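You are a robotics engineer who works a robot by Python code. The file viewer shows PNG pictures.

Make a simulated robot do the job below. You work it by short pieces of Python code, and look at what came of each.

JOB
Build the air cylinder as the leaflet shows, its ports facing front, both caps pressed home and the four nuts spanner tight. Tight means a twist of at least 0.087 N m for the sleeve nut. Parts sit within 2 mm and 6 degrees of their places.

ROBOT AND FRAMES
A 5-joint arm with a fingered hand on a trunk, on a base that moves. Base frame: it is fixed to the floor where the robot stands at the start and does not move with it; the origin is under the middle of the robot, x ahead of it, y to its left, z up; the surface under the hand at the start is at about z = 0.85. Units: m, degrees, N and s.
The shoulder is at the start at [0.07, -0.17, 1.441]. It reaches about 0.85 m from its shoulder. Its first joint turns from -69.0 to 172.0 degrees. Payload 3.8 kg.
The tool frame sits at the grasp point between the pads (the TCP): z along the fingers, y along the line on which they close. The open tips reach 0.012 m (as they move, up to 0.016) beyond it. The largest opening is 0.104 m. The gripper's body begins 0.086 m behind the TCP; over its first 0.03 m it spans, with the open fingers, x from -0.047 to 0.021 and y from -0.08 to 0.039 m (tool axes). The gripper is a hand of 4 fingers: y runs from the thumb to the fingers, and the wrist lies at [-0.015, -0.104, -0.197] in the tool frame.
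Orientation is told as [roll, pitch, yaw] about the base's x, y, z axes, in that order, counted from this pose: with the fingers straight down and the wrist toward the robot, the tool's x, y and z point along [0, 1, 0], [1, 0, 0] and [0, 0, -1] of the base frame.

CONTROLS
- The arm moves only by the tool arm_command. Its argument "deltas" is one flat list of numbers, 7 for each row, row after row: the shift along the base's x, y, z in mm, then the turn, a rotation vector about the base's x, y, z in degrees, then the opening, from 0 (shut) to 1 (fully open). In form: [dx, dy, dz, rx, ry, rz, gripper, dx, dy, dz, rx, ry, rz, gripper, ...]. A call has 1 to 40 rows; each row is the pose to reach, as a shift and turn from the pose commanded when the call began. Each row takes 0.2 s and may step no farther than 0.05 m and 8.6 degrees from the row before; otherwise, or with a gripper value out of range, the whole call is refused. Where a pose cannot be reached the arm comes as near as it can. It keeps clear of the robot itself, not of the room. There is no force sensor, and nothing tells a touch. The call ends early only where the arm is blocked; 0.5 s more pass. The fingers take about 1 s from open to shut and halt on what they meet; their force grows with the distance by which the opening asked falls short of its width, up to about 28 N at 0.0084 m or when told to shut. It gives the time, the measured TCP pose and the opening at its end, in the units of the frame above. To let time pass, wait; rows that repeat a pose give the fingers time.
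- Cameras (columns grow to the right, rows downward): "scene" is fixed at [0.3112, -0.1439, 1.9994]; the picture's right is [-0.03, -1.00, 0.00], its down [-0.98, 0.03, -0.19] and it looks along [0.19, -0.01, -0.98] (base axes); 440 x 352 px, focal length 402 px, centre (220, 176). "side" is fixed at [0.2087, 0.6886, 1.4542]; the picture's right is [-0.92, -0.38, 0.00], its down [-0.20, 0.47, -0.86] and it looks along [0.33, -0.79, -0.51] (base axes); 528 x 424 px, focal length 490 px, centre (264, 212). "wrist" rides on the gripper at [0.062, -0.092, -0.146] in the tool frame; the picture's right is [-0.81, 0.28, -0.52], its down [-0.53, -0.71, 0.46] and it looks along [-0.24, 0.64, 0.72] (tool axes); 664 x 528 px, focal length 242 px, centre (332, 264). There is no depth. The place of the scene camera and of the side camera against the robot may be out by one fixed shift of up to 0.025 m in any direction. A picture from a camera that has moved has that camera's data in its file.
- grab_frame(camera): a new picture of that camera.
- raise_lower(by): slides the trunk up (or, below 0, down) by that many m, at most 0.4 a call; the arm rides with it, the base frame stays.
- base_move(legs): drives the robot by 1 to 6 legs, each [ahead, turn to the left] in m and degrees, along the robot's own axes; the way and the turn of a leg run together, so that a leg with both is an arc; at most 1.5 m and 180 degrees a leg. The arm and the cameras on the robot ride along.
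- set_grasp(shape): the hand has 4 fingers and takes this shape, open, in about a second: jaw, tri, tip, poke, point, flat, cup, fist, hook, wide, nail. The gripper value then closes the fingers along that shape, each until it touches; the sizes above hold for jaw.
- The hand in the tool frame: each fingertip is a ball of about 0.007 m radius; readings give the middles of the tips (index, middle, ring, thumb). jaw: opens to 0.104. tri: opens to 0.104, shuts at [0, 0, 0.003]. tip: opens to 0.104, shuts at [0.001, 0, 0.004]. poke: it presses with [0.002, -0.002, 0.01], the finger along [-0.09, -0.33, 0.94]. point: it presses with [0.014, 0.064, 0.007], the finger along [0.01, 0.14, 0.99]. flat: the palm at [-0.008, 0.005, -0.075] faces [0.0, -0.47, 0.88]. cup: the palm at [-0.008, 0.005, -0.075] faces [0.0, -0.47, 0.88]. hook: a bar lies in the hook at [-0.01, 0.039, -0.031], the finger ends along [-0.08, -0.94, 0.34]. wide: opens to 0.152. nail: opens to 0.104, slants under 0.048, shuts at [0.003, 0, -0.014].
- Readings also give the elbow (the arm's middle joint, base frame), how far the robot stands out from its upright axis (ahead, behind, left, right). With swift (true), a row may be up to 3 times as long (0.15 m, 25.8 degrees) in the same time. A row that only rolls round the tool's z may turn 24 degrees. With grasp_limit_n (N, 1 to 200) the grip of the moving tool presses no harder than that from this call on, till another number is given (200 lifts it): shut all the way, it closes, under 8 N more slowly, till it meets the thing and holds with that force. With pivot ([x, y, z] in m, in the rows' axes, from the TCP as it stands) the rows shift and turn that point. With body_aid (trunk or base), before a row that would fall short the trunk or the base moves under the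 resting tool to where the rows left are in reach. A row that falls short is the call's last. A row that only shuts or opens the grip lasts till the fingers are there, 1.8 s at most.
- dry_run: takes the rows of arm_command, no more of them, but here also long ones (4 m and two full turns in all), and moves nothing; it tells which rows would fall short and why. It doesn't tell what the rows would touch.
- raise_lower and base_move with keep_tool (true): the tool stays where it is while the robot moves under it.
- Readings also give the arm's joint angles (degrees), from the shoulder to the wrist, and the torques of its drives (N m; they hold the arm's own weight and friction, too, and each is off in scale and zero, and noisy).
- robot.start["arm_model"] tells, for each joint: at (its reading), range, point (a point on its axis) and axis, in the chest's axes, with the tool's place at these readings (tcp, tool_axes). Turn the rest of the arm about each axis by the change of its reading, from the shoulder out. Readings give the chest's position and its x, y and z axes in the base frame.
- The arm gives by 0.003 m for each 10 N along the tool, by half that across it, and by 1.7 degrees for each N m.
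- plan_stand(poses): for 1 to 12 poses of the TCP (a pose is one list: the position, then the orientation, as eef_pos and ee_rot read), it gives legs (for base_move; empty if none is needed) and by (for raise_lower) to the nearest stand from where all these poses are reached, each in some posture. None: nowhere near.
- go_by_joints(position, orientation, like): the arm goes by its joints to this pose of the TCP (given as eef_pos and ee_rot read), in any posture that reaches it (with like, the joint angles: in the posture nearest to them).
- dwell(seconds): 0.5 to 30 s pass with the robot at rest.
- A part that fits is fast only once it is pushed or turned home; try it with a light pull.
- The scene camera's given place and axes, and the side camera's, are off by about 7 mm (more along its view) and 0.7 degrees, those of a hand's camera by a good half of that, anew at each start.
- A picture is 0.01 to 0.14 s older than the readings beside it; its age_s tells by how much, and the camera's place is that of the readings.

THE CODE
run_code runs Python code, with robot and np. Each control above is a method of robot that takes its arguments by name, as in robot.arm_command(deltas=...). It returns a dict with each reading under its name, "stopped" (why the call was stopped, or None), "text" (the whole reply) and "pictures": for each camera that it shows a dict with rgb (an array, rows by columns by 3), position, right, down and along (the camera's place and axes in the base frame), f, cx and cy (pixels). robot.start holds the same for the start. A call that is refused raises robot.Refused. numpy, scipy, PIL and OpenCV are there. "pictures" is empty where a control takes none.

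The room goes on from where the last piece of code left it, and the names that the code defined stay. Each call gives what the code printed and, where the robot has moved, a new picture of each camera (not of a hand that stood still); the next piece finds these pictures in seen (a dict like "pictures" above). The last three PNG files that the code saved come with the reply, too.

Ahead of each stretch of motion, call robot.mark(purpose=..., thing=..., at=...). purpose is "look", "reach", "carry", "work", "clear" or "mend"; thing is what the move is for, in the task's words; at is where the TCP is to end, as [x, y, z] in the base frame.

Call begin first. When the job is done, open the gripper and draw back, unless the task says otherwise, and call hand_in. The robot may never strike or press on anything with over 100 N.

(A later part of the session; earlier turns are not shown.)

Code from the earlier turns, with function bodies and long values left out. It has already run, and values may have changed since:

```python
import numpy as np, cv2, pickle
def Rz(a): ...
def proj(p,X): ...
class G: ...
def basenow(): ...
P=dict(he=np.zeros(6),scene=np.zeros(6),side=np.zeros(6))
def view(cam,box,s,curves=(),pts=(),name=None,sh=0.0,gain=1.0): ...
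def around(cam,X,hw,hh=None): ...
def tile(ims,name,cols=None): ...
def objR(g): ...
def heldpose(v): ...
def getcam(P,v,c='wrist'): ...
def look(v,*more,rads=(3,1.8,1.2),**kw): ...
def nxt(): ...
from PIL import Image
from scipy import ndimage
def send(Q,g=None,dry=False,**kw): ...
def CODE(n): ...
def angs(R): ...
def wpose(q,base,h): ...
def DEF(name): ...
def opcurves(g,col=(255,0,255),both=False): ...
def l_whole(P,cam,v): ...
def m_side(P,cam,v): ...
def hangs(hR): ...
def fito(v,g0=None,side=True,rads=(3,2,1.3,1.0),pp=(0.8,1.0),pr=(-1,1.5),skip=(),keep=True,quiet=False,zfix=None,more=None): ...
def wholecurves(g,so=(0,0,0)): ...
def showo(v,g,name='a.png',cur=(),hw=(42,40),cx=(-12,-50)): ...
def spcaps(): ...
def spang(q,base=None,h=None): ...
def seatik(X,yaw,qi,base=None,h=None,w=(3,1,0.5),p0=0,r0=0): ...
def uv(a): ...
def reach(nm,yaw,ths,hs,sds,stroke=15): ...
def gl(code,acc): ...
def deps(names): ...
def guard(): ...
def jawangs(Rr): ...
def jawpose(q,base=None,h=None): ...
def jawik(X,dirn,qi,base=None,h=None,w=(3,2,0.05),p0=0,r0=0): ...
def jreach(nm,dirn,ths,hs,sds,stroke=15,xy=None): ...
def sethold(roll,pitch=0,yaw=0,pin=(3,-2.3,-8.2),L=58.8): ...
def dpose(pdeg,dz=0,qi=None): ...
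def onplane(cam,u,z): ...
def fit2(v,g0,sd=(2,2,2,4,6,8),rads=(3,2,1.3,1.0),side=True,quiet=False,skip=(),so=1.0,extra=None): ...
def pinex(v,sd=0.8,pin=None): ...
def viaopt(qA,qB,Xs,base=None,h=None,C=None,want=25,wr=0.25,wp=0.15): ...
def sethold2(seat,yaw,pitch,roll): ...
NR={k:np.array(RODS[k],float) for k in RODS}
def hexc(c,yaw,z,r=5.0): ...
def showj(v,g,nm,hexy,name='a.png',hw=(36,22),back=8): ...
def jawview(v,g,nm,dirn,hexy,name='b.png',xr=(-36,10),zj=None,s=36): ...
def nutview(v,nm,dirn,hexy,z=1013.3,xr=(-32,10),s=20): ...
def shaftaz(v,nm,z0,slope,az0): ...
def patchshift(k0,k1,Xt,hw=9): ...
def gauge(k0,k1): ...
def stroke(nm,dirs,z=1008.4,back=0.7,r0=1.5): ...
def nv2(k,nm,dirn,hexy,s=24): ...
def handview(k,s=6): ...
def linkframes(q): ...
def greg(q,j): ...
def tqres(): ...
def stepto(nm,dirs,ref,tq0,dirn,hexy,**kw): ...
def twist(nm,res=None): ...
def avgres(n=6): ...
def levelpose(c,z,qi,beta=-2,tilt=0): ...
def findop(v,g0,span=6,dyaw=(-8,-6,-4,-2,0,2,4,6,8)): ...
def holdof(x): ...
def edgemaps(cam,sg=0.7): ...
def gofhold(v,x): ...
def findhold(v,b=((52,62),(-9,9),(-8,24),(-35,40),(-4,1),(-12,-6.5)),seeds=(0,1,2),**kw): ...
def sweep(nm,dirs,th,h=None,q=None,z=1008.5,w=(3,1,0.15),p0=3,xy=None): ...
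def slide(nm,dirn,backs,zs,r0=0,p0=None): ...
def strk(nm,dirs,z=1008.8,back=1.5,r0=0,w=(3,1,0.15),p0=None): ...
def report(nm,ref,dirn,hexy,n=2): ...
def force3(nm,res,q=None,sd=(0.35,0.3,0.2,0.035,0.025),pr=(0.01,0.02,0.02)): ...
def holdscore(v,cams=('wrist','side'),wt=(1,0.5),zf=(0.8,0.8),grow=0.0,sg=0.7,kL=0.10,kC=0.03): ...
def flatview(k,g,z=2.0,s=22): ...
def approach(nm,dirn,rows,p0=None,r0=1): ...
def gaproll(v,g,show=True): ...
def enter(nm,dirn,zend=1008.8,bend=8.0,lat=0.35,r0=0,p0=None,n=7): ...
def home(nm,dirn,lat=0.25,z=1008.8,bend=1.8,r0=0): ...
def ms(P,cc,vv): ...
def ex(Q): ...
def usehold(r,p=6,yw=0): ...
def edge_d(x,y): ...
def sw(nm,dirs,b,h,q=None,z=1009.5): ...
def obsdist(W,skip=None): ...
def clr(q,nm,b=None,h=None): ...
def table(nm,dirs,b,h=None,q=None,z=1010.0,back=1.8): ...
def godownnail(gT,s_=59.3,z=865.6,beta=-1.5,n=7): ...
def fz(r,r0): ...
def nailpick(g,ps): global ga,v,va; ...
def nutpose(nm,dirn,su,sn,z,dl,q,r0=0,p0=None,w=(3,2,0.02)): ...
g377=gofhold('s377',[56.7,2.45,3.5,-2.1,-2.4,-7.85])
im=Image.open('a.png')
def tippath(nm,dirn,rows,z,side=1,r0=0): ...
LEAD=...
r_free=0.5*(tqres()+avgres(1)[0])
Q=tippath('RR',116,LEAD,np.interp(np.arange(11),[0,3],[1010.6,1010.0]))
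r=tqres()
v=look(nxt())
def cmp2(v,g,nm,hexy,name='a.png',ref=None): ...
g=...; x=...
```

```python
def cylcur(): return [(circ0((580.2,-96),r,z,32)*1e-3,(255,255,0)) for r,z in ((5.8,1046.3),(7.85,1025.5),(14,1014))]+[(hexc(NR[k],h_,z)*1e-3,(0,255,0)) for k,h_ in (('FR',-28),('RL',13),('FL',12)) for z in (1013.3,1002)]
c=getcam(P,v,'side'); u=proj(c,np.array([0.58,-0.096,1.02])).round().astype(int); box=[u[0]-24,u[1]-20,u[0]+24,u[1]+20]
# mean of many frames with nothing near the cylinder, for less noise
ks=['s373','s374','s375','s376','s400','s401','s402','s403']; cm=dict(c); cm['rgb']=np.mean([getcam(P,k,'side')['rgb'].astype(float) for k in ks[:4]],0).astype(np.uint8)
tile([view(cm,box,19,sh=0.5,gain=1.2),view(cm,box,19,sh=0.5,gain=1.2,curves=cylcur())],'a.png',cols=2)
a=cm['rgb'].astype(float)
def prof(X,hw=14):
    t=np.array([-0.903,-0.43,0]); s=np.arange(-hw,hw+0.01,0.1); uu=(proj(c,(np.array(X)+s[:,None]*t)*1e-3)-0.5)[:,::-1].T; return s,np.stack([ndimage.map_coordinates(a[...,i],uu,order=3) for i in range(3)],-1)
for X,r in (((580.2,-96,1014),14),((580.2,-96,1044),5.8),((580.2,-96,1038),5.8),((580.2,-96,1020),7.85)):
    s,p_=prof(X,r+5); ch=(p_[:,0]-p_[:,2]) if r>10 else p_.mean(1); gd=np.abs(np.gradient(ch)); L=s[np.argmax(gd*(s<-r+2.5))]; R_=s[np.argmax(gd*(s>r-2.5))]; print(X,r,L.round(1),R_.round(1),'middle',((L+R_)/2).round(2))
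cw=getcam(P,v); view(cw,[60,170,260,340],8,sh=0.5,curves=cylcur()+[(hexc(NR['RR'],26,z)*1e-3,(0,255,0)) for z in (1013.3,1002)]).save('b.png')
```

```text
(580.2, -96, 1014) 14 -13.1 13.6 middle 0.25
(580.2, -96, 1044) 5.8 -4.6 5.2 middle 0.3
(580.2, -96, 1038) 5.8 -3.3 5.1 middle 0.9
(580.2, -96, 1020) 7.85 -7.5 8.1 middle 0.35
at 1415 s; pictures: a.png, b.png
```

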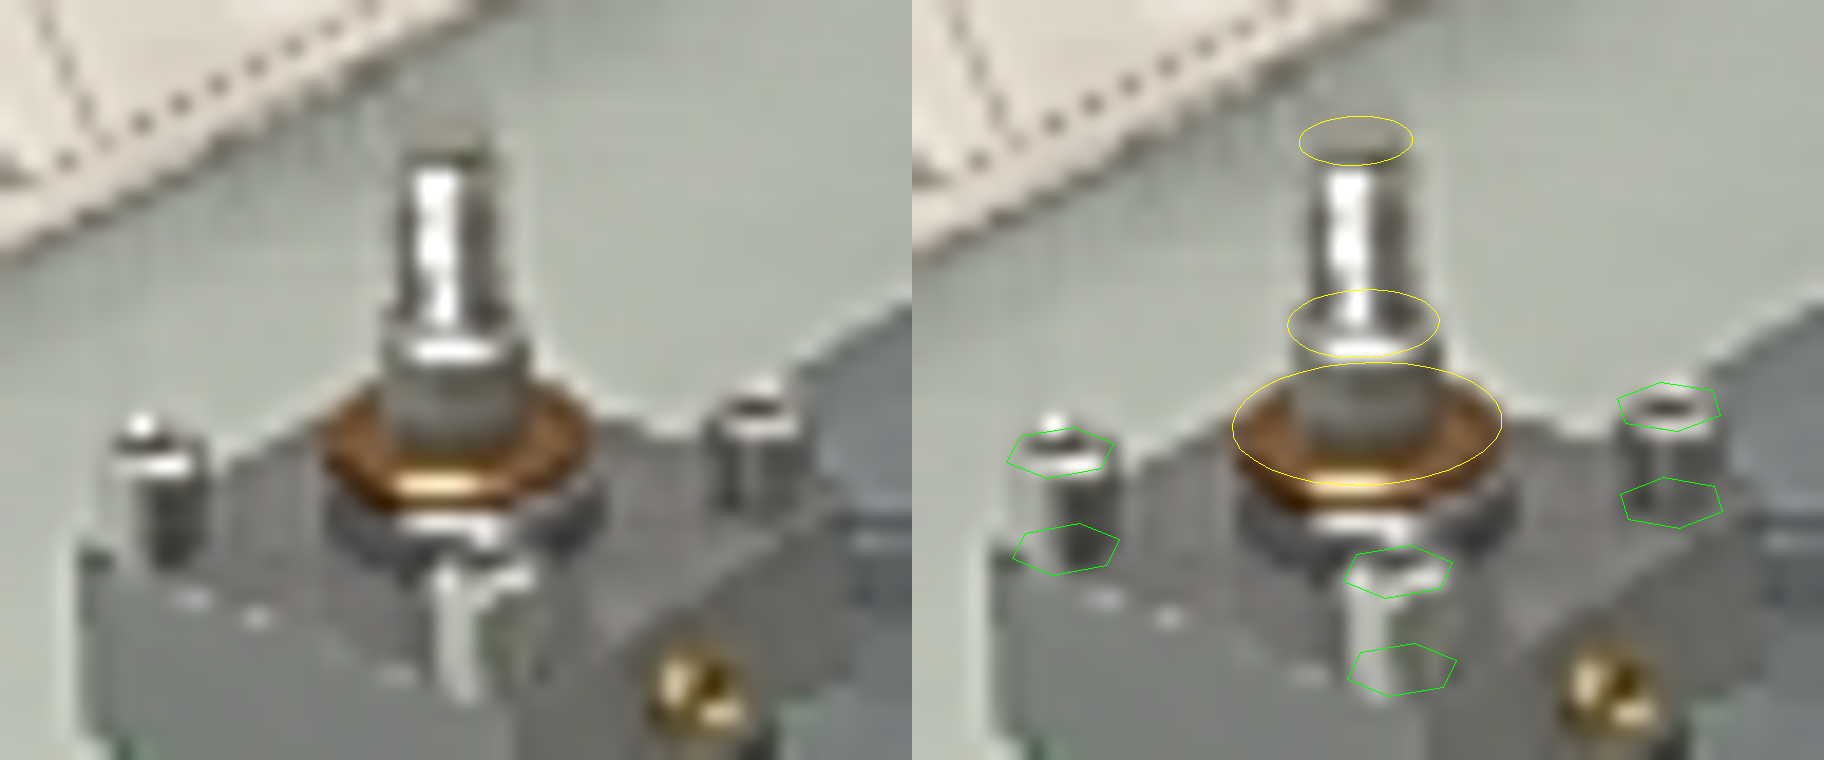

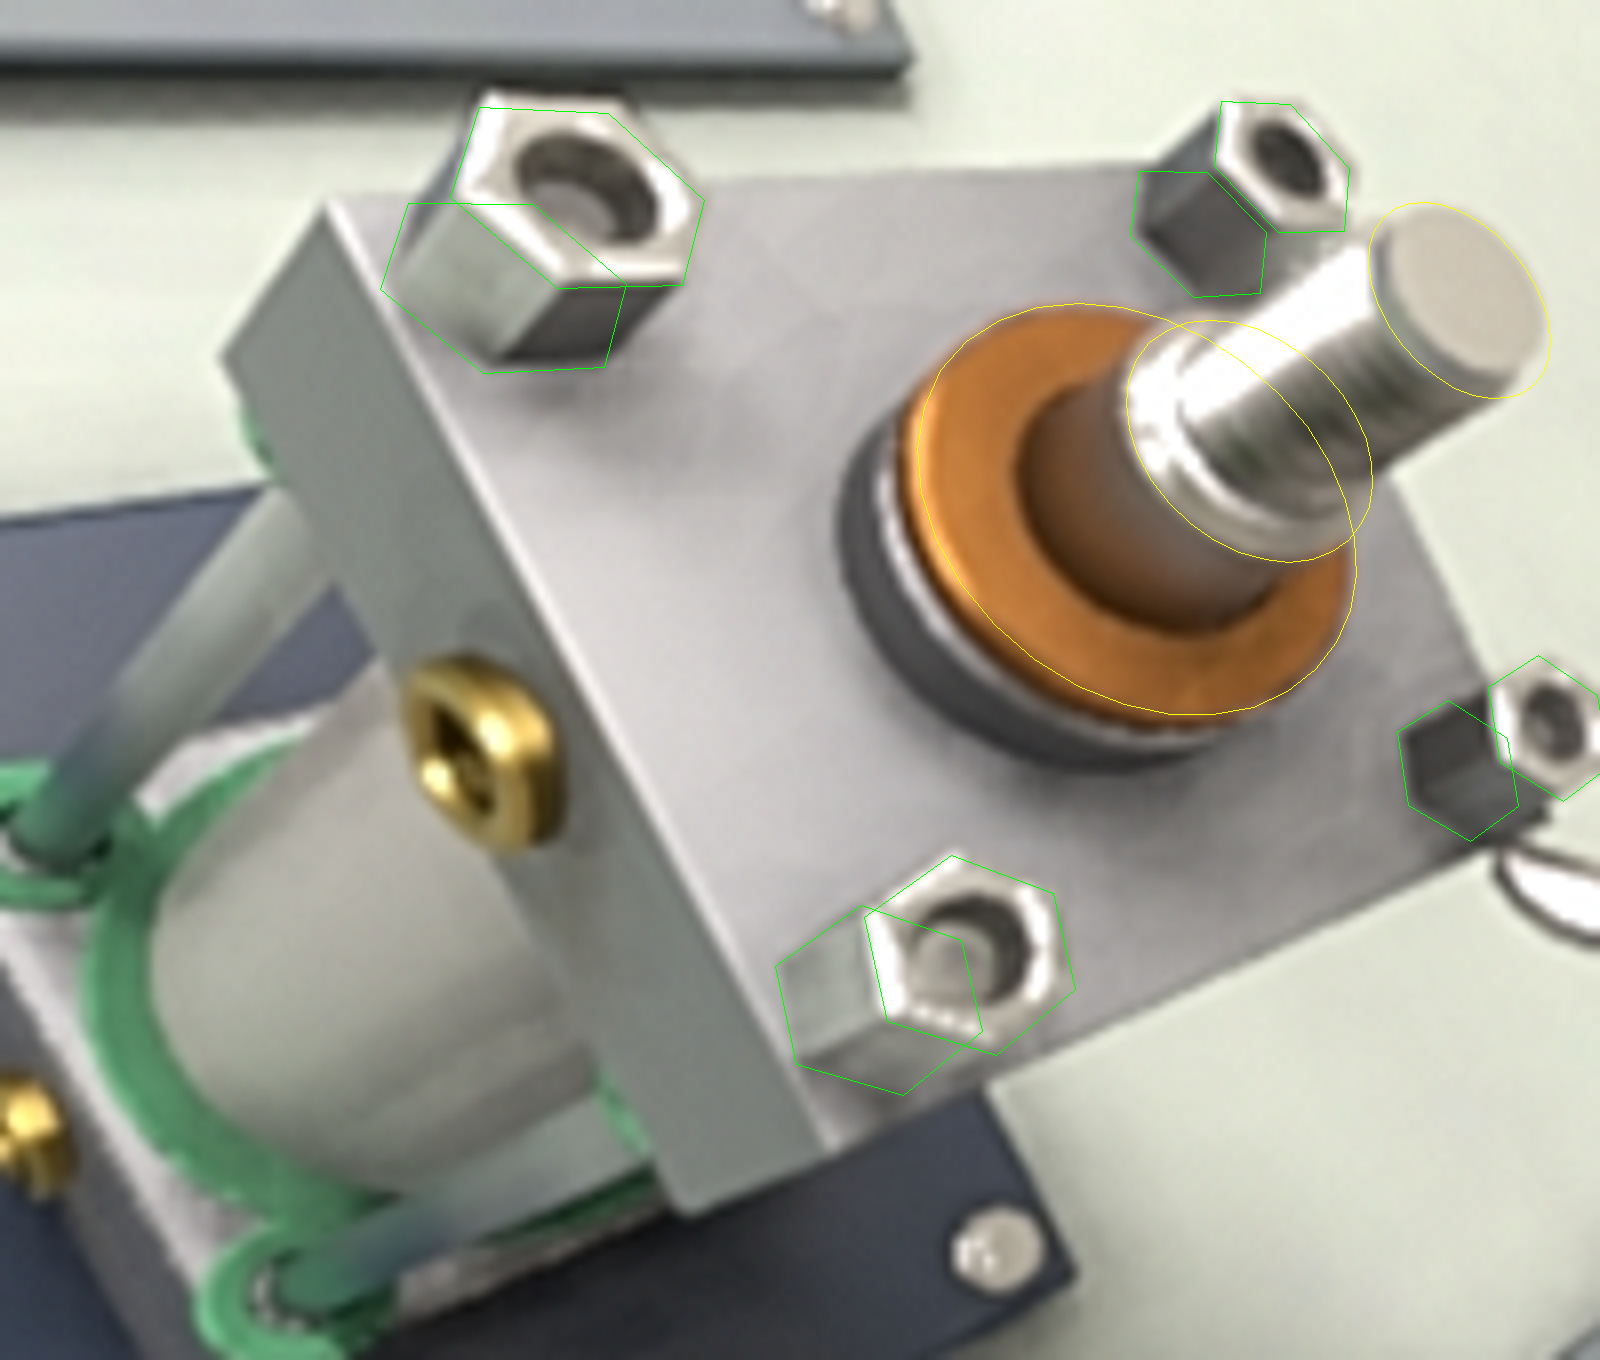

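```python
import time
for n in ['enter','approach','home','slide','nutpose','strk','report','force3','table','showj']:
    try:
        DEF(n)
    except Exception as e:
        print(n,'ERR',e)
```

```text
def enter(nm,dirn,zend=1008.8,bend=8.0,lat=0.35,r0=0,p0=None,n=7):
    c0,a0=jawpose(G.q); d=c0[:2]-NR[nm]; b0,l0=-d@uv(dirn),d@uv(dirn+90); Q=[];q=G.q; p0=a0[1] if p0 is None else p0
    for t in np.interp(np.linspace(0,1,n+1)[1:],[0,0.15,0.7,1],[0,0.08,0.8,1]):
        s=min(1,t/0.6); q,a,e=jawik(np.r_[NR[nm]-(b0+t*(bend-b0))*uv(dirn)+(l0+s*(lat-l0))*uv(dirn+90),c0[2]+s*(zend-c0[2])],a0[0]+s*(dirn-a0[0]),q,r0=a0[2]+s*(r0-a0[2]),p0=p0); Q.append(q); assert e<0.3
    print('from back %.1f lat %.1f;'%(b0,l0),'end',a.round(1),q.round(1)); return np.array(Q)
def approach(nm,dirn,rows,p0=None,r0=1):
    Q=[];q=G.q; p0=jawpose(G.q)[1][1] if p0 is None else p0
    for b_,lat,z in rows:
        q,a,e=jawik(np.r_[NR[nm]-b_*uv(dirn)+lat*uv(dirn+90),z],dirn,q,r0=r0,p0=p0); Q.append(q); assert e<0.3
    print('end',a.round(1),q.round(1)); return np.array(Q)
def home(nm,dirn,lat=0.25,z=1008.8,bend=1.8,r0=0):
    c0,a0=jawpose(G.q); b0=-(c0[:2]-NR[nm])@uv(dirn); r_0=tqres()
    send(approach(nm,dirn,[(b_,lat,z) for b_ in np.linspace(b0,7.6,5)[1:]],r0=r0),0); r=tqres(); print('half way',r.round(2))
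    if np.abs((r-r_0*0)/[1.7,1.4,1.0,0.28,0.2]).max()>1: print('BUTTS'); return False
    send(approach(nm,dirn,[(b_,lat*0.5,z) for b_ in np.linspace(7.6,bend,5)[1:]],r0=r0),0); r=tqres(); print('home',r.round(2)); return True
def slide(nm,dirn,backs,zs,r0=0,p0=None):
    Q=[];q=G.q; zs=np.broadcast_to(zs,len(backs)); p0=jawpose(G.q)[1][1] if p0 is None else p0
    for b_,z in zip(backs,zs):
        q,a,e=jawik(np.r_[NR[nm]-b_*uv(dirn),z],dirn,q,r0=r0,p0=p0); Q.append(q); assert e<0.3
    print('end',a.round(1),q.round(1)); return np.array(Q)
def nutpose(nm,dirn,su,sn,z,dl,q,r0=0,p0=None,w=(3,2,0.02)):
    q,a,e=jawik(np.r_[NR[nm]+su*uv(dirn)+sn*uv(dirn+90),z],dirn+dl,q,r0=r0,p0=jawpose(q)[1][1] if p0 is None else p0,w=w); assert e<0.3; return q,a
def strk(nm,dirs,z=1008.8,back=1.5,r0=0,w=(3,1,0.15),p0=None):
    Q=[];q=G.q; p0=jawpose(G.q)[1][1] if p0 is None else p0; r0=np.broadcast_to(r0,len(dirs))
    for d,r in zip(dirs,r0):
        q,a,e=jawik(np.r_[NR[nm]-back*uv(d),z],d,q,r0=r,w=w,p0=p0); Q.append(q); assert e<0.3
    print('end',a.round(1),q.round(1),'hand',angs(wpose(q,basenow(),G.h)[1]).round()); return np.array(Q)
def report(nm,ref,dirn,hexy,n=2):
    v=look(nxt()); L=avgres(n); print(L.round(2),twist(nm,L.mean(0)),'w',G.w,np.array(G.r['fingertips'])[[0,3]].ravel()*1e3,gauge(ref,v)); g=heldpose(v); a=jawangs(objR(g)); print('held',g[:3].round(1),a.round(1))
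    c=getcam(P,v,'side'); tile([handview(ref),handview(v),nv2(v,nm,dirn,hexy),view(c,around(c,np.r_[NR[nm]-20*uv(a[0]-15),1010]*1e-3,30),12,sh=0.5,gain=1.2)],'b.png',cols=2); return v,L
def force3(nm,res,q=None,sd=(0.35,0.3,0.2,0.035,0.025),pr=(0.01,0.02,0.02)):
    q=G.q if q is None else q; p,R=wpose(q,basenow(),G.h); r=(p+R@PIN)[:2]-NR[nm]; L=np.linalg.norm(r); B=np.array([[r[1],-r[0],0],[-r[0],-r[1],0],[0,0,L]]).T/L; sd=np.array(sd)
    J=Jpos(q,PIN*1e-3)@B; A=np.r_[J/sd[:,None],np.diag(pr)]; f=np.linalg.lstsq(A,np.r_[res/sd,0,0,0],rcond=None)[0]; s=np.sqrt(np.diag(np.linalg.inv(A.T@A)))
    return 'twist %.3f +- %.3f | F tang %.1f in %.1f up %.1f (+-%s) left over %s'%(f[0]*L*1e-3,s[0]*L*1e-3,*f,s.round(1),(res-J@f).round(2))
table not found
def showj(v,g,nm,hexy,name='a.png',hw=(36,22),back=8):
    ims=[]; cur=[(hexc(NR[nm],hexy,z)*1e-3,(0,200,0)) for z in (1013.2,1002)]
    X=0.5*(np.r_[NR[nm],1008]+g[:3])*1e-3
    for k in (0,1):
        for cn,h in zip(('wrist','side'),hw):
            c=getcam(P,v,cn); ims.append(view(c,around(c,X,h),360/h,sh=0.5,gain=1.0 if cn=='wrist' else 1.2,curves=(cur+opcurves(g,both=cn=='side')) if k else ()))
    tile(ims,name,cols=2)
at 1415 s; pictures: none, as the robot has not moved
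```

```python
for n in ['jawik','jawpose','jawangs','holdof','gofhold','findhold','heldpose','cmp2','nv2','tippath','clr','usehold','tqres','avgres','gauge']:
    try:
        DEF(n)
    except Exception as e:
        print(n,'ERR',e)
```

```text
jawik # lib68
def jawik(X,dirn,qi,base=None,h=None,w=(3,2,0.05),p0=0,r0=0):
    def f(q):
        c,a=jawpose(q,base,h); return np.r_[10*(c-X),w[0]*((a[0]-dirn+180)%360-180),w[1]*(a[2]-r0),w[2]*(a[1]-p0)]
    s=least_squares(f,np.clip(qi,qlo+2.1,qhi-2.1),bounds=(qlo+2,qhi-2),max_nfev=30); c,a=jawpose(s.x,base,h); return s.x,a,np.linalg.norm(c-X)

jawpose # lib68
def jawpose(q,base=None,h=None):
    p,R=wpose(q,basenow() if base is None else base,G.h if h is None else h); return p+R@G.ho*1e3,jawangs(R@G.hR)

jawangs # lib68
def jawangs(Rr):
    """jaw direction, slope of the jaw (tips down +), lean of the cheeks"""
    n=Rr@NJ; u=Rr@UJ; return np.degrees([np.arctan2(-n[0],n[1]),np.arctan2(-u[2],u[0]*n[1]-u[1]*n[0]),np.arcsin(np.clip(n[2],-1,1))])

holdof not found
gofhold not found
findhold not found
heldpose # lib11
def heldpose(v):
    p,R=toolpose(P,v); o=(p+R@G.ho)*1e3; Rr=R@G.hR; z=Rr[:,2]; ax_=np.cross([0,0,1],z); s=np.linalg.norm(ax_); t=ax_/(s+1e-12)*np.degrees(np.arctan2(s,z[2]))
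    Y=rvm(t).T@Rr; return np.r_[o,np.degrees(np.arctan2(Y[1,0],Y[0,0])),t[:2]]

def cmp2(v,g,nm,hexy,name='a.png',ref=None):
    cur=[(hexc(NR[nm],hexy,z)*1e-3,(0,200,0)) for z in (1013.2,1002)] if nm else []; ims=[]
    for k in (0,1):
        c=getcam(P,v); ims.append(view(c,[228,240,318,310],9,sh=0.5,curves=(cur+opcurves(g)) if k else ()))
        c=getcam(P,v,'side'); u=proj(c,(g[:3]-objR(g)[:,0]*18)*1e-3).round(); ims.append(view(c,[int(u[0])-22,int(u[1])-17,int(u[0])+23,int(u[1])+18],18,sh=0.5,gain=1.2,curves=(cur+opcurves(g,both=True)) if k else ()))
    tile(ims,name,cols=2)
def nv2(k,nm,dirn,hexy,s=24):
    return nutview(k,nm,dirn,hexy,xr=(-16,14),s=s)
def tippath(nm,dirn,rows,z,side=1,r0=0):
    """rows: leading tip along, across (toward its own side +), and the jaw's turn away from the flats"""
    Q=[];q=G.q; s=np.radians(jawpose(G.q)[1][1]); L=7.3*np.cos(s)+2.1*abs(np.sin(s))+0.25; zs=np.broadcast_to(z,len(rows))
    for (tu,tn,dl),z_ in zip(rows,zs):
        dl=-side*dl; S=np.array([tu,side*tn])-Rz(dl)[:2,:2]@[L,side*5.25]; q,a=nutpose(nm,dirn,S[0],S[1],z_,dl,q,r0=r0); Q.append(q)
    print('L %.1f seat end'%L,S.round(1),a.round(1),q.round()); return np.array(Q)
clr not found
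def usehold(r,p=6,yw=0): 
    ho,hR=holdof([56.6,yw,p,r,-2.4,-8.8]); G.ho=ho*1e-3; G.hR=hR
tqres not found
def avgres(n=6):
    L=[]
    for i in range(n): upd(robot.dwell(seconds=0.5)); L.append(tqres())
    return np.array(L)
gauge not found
at 1415 s; pictures: none, as the robot has not moved
```

```python
import inspect,linecache
DEF('CODE'); DEF('DEF')
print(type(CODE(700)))
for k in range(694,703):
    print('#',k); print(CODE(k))
```

```text
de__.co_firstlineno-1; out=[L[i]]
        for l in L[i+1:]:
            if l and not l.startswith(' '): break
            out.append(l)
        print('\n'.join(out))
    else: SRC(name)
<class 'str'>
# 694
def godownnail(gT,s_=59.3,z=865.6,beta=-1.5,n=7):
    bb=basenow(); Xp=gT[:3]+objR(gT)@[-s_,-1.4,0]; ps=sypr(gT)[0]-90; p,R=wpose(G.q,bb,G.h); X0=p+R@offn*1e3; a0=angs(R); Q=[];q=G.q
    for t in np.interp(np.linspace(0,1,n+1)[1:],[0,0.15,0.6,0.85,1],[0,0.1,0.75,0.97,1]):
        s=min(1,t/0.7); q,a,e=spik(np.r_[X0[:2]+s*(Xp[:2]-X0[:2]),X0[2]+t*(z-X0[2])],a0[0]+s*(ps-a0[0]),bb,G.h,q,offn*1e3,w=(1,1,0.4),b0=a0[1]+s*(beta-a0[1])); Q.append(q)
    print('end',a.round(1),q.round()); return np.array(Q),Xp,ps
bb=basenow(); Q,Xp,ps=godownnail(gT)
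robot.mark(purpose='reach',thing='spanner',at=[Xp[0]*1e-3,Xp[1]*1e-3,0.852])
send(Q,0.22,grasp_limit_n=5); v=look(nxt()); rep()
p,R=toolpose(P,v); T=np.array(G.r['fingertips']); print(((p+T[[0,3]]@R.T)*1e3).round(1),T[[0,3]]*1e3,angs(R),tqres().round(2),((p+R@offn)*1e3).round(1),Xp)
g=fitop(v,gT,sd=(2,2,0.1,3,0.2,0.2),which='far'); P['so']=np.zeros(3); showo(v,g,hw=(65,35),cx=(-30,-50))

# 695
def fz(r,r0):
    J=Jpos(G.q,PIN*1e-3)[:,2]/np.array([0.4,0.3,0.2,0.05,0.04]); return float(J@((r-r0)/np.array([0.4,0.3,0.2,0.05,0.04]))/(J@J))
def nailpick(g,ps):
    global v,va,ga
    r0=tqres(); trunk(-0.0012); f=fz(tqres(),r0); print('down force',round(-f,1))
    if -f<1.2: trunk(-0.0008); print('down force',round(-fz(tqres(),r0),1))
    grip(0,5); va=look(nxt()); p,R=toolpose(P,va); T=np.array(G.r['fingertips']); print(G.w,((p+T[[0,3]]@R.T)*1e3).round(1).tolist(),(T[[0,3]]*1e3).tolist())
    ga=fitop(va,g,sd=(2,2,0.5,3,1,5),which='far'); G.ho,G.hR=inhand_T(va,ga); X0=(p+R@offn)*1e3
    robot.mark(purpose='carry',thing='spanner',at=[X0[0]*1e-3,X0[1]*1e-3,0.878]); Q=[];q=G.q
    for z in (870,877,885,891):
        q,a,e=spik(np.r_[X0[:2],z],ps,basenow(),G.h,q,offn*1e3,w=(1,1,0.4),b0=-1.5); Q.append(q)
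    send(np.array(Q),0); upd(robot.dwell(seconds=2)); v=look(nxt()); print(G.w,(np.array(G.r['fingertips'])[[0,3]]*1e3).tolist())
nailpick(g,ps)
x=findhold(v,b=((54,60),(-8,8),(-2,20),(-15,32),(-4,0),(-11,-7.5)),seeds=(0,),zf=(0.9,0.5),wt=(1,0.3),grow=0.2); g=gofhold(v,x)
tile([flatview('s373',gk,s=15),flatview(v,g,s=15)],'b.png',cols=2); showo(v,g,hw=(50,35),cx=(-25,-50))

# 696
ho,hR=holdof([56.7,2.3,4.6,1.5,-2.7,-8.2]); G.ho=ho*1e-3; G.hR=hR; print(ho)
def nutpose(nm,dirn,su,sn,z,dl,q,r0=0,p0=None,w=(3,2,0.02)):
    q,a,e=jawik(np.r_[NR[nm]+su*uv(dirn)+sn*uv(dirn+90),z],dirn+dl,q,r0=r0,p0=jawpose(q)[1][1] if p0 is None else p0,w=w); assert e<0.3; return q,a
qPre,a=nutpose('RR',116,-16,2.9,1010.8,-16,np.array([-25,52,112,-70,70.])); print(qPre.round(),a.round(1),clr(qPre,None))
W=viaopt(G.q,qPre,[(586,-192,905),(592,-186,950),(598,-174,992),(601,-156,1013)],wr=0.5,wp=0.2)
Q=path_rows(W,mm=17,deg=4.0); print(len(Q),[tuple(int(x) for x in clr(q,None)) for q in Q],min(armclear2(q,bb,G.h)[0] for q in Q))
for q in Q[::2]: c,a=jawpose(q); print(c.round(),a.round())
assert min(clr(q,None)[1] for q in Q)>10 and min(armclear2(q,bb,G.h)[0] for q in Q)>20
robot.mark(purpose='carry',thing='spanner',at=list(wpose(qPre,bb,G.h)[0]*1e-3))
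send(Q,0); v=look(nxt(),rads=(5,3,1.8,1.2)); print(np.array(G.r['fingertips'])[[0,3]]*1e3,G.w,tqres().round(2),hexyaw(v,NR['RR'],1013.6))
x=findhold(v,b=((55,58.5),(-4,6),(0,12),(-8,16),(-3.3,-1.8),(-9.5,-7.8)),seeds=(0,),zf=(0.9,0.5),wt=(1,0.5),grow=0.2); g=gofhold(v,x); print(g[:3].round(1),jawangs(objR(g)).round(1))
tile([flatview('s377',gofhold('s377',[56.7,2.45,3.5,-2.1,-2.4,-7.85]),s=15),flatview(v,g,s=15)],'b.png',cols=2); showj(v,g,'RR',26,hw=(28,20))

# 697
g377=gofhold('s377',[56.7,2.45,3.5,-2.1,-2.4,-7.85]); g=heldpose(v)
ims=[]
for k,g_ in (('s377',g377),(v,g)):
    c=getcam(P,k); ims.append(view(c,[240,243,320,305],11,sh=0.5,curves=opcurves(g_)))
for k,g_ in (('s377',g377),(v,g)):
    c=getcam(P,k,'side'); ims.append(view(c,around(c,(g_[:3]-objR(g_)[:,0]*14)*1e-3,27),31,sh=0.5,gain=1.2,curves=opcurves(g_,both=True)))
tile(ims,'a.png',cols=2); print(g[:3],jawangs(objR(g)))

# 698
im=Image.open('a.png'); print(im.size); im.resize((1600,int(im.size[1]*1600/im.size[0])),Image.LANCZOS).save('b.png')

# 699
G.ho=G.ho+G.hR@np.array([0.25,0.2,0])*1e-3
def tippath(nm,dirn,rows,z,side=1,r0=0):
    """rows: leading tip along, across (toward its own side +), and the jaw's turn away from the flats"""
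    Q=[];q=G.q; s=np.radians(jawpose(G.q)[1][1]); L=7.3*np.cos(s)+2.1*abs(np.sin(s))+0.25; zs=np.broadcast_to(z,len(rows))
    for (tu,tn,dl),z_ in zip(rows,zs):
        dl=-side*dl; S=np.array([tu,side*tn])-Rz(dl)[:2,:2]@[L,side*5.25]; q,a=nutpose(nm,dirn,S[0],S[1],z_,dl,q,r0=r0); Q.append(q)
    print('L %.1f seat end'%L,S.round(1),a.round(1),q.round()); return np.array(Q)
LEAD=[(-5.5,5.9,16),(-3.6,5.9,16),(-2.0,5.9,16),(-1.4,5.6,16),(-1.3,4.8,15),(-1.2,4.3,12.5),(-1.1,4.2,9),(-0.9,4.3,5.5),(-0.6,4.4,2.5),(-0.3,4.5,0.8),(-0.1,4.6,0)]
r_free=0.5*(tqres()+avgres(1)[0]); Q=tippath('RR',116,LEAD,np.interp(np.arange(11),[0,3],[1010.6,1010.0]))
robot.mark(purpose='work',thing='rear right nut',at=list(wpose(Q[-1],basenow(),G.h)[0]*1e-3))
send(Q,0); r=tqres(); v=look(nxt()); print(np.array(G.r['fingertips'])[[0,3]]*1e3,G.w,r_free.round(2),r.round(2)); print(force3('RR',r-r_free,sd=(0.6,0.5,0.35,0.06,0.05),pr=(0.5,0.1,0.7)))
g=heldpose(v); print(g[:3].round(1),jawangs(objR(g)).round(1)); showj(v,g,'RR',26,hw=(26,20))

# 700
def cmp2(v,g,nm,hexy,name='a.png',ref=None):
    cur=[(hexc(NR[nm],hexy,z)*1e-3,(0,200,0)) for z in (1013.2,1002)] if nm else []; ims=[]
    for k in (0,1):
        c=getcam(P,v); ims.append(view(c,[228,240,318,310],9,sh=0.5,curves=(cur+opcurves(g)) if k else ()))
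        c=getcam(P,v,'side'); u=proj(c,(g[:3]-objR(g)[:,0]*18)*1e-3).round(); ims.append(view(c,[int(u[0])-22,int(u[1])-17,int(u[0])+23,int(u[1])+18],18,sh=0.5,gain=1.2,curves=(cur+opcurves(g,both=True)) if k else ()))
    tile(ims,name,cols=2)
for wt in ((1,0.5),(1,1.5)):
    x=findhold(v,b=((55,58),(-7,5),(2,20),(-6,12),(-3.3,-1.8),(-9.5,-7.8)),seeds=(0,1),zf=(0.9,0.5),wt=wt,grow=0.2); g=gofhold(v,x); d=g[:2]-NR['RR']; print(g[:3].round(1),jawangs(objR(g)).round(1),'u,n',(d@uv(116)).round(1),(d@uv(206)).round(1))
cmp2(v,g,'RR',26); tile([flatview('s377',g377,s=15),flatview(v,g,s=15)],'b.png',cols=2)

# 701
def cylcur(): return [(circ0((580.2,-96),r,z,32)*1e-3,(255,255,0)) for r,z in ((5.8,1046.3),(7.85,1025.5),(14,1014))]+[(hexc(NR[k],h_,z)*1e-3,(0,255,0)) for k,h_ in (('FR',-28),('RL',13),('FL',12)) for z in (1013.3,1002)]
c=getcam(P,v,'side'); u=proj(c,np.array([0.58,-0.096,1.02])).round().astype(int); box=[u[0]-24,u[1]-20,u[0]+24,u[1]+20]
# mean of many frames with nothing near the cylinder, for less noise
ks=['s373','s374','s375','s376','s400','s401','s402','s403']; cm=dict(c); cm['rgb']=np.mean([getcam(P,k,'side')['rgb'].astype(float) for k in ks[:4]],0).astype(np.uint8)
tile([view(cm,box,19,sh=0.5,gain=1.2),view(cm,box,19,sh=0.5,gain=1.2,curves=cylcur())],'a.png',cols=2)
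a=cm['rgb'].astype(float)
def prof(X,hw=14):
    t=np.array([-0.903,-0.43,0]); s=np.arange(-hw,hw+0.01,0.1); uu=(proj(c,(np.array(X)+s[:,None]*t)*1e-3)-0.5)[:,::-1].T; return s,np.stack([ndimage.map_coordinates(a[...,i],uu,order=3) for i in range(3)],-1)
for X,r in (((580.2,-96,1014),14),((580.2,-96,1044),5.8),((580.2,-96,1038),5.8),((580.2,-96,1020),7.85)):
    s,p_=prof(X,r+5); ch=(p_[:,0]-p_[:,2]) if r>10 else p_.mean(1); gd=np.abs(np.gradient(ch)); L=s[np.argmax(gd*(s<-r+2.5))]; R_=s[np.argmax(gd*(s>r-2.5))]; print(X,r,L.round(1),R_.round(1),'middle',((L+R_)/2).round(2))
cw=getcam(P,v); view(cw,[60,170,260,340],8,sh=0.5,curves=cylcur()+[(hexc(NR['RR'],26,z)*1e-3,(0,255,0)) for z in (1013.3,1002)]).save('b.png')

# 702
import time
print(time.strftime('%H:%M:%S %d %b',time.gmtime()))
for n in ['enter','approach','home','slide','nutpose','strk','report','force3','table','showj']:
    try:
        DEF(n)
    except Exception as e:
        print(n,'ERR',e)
at 1415 s; pictures: none, as the robot has not moved
```

```python
print(v, G.q.round(1), jawpose(G.q))
g=heldpose(v); cmp2(v,g,'RR',26)
for cn in ('wrist','side','scene'):
    c=getcam(P,v,cn); print(cn,c['rgb'].shape)
c=getcam(P,v,'wrist'); Image.fromarray(c['rgb']).resize((1328,1056),Image.LANCZOS).save('b.png')
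c=getcam(P,v,'scene'); view(c,around(c,np.array([0.596,-0.123,1.01]),60),10,sh=0.5).save('c.png')
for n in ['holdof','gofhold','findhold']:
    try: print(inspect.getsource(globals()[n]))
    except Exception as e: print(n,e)
```

```text
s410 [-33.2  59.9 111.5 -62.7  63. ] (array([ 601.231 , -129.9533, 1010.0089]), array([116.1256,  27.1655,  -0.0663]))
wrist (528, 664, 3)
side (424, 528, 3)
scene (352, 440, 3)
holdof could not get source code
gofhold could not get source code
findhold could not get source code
at 1415 s; pictures: a.png, b.png, c.png
```

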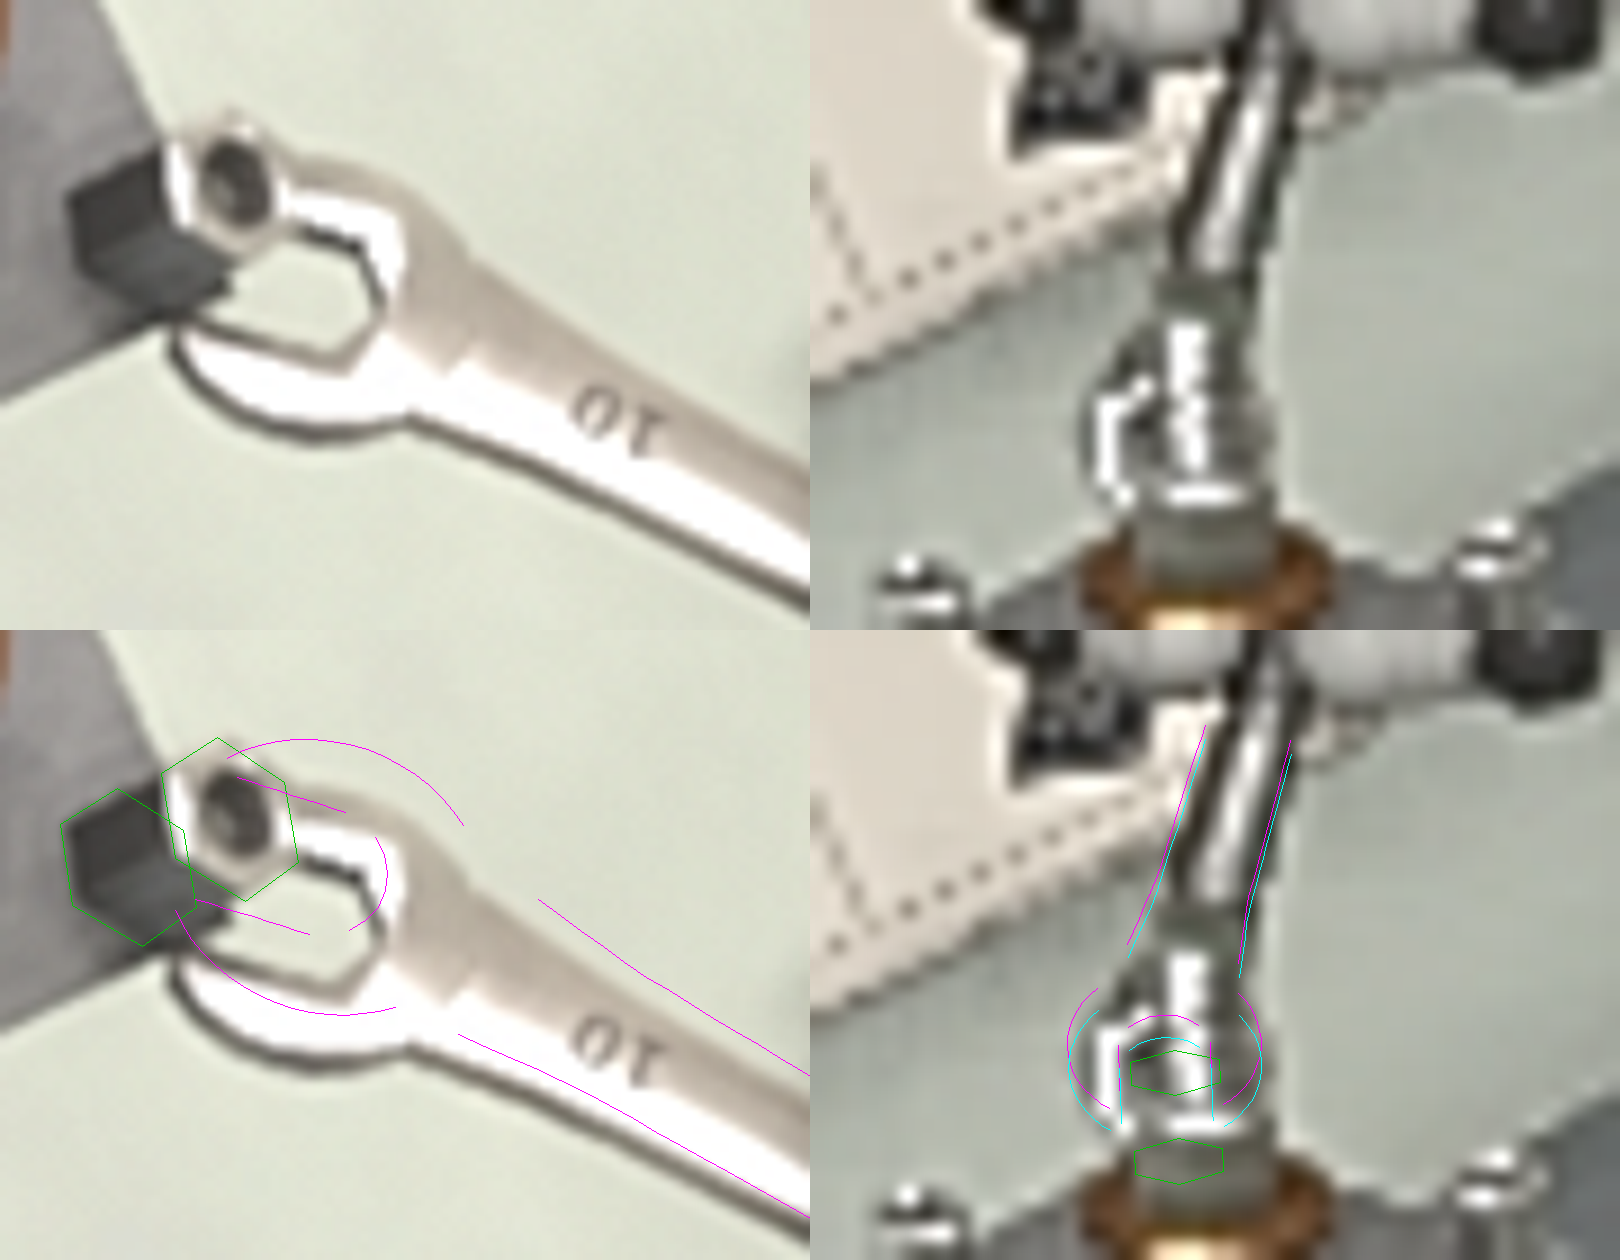

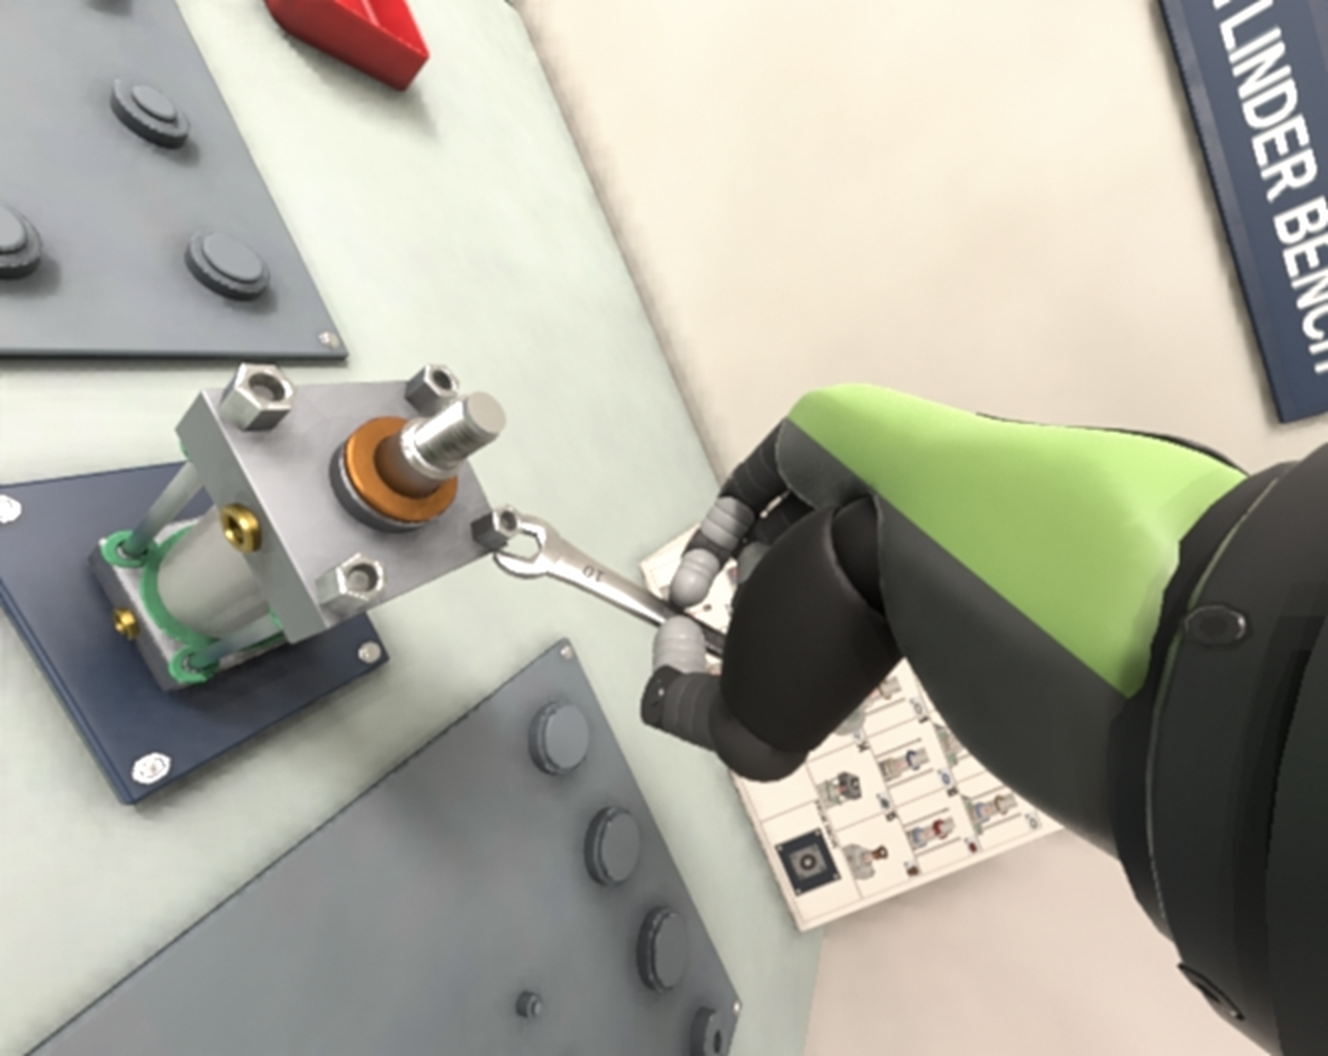

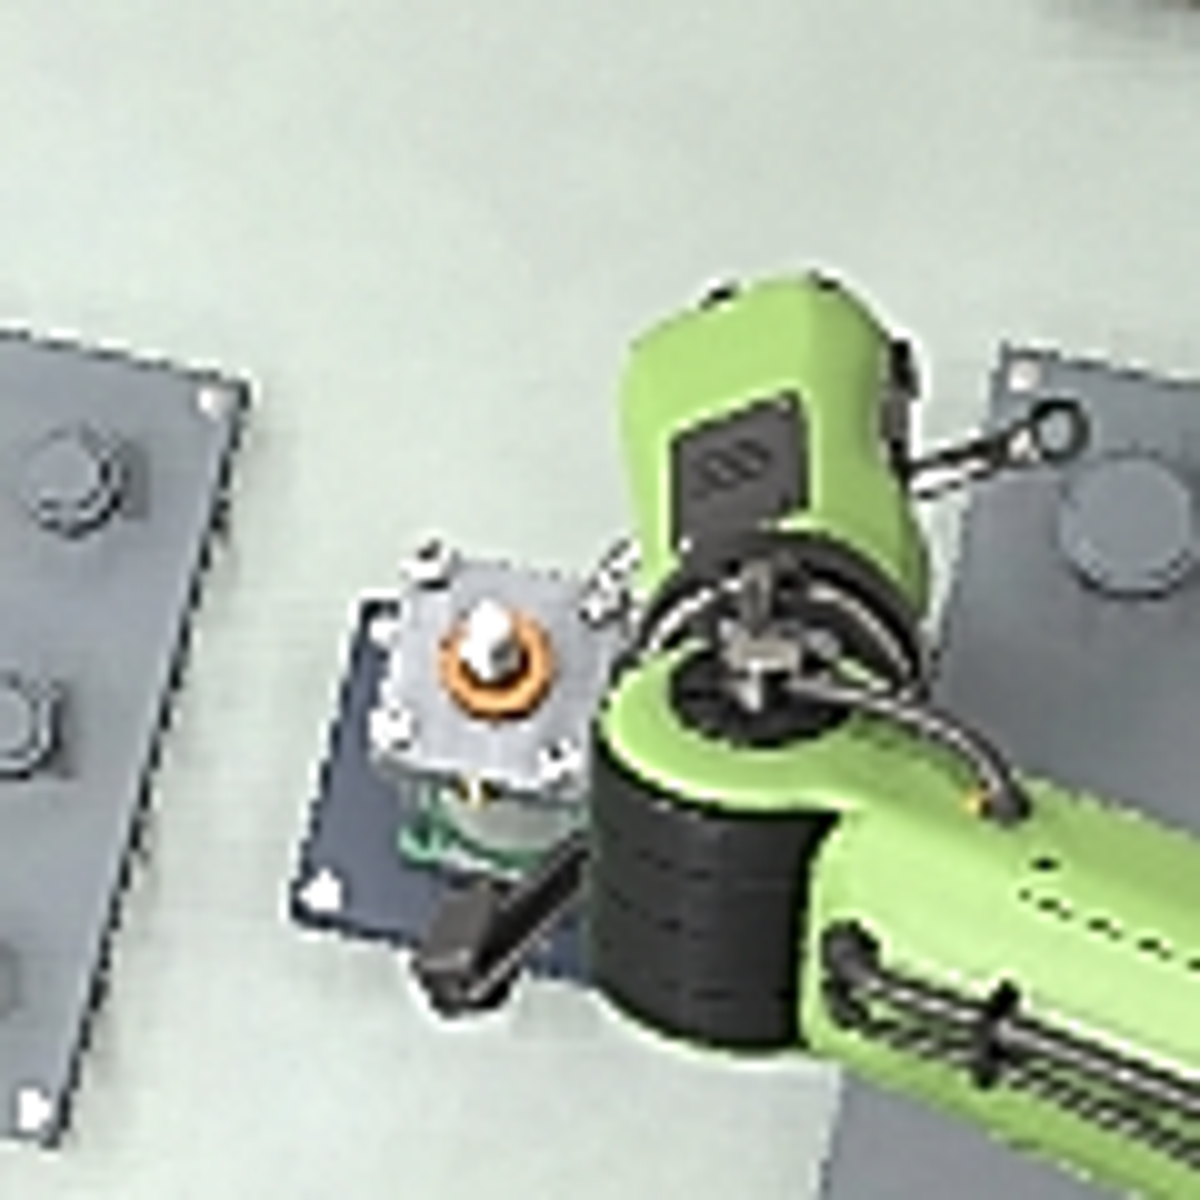

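```python
print(x)
HN=np.array([56.7,2.3,4.6,1.5,-2.7,-8.2])
def sethold(x,d=(0,0,0)):
    ho,hR=holdof(list(x)); G.ho=(ho+hR@np.array(d,float))*1e-3; G.hR=hR; G.hx=np.array(x,float)
def seatun(nm,dirn,q=None):
    c,a=jawpose(G.q if q is None else q); d=c[:2]-NR[nm]; return np.r_[d@uv(dirn),d@uv(dirn+90),c[2],a].round(1)
for p_ in (4.6,7,9,10.5):
    sethold([56.7,2.3,p_,1.5,-2.7,-8.2]); print(p_,seatun('RR',116))
sethold([56.7,2.3,9,1.5,-2.7,-8.2])
for r0 in (-8,0,8):
    q,a=nutpose('RR',116,-3,2,1024,0,G.q,r0=r0); print(r0,a.round(1),q.round(1),clr(q,None),angs(wpose(q,basenow(),G.h)[1]).round())
import dis
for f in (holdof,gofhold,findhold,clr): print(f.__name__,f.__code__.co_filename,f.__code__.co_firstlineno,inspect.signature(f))
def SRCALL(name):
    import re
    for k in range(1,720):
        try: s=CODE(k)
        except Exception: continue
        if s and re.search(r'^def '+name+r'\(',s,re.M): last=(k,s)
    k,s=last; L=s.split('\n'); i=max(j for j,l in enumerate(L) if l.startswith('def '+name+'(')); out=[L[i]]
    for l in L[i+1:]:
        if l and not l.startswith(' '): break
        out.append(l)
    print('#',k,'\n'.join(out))
for n in ('holdof','gofhold','findhold','clr','tqres','gauge','table'):
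    try: SRCALL(n)
    except Exception as e: print(n,e)
```

```text
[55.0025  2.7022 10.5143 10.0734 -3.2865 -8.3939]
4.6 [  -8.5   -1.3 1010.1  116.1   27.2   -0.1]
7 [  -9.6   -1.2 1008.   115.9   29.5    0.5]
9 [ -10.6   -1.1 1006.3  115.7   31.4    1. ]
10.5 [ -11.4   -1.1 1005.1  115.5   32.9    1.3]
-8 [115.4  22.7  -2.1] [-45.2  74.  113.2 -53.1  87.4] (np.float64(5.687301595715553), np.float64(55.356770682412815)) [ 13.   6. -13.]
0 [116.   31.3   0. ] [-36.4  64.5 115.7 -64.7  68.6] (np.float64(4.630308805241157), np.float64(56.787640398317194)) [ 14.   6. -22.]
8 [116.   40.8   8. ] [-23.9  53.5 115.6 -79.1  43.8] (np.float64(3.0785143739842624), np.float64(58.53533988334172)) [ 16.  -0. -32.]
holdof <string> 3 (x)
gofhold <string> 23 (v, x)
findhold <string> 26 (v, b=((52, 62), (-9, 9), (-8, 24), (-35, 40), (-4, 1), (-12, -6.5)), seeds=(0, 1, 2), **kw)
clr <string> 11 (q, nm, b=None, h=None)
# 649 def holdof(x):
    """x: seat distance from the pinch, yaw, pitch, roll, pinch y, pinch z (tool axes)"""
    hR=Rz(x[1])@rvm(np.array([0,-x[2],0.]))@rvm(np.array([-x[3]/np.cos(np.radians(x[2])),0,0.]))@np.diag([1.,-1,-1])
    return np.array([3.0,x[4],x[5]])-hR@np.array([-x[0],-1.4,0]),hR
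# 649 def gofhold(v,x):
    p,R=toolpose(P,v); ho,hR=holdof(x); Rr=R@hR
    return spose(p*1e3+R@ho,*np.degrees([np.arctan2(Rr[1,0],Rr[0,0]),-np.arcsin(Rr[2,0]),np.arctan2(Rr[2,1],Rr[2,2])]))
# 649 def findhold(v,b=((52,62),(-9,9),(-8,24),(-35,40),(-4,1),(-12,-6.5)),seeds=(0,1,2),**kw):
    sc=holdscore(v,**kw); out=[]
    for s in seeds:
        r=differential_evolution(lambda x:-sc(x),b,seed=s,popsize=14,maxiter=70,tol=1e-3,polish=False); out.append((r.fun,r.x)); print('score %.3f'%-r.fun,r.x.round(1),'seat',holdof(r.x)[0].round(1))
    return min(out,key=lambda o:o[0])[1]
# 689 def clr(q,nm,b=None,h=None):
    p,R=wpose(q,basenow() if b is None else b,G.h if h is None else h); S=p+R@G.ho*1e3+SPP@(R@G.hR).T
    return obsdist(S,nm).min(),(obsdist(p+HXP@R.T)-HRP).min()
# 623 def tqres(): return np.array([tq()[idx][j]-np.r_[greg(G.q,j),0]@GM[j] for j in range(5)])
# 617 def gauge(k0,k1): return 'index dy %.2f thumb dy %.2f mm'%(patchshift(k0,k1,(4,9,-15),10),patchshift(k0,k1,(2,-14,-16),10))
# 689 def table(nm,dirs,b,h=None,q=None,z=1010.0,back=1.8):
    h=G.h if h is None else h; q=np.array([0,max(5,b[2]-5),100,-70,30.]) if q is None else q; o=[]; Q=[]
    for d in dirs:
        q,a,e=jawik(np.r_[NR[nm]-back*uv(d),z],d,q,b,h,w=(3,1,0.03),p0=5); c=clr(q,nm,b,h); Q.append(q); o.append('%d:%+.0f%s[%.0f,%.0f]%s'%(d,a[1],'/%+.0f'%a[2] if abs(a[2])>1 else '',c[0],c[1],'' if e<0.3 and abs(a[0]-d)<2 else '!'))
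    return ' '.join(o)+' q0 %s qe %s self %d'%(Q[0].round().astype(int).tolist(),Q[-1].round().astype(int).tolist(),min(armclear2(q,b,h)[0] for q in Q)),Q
at 1415 s; pictures: none, as the robot has not moved
```

```python
sethold([56.7,2.3,9,1.5,-2.7,-8.2]); G.dp_loaded=G.dp.copy()
def nutpath(nm,dirn,rows,q=None,w=(3,2,0.02)):
    """rows: along, across, z, lean [, turn]"""
    Q=[];q=G.q if q is None else q
    for r in rows:
        q,a=nutpose(nm,dirn,r[0],r[1],r[2],r[4] if len(r)>4 else 0,q,r0=r[3],w=w); Q.append(q)
    print('end',a.round(1),q.round(1),'clear',np.min([clr(q_,nm) for q_ in Q],0).round(1)); return np.array(Q)
Q=nutpath('RR',116,[(-11.3,-1.1,1007,1),(-13,-1.1,1009,1),(-14.5,-1.2,1012.5,1.3),(-14,-1.3,1017.5,2),(-11.5,-1.4,1022,2.7),(-7.5,-1.5,1024.5,3.4),(-5,-1.6,1024.7,3.9),(-4.2,-1.6,1024.3,4)])
print(np.abs(np.diff(np.r_[[G.q],Q],axis=0)).max(1).round(1))
robot.mark(purpose='mend',thing='rear right nut',at=list(wpose(Q[-1],basenow(),G.h)[0]*1e-3))
send(Q,0); v=look(nxt()); print(np.array(G.r['fingertips'])[[0,3]]*1e3,G.w,tqres().round(2),seatun('RR',116))
for wt in ((1,0.5),(1,1.5)):
    x=findhold(v,b=((55,58),(-4,6),(2,16),(-6,12),(-3.3,-1.8),(-9.5,-7.8)),seeds=(0,1),zf=(0.9,0.5),wt=wt,grow=0.2); g=gofhold(v,x); d=g[:2]-NR['RR']; print(g[:3].round(1),jawangs(objR(g)).round(1),'u,n',(d@uv(116)).round(1),(d@uv(206)).round(1))
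cmp2(v,g,'RR',26); tile([flatview('s377',g377,s=15),flatview(v,g,s=15)],'b.png',cols=2)
```

```text
end [116.   37.4   4. ] [-28.3  57.3 115.6 -73.5  53. ] clear [ 1.8 52.2]
[0.4 0.6 1.5 2.9 2.8 2.7 1.8 0.4]
n 167 med|r| 0.07
s411 [ 0.46 -0.71 -1.04 -0.07 -0.   -0.03] +- [0.21 0.09 0.13 0.03 0.06 0.03]
corr mm [0.09 0.73 2.14] deg [-0.11  0.42  0.24]
[[  3.9   8.1 -13.7]
 [  1.6 -12.9 -14.7]] 0.0051 [0.8  0.45 0.01 0.04 0.03] [  -3.4   -1.6 1023.1  116.    37.2    4.1]
score 1.568 [56.3  3.8  6.9  6.4 -3.  -8.1] seat [58.8 -0.7 -1.2]
score 1.578 [56.5  5.4  8.9 10.9 -3.  -8.1] seat [58.7  0.8  0.9]
[ 602.2 -125.1 1023.2] [119.   39.8  -4.6] u,n -4.3 -4.2
score 2.615 [56.4  4.   7.5  5.2 -3.3 -8.7] seat [58.8 -0.8 -1.2]
score 2.613 [56.4  4.   7.5  5.2 -3.3 -8.7] seat [58.8 -0.7 -1.1]
[ 600.2 -124.4 1024.9] [116.8  36.7   0.1] u,n -2.8 -2.7
at 1417 s; pictures: scene, wrist, side, a.png, b.png
```

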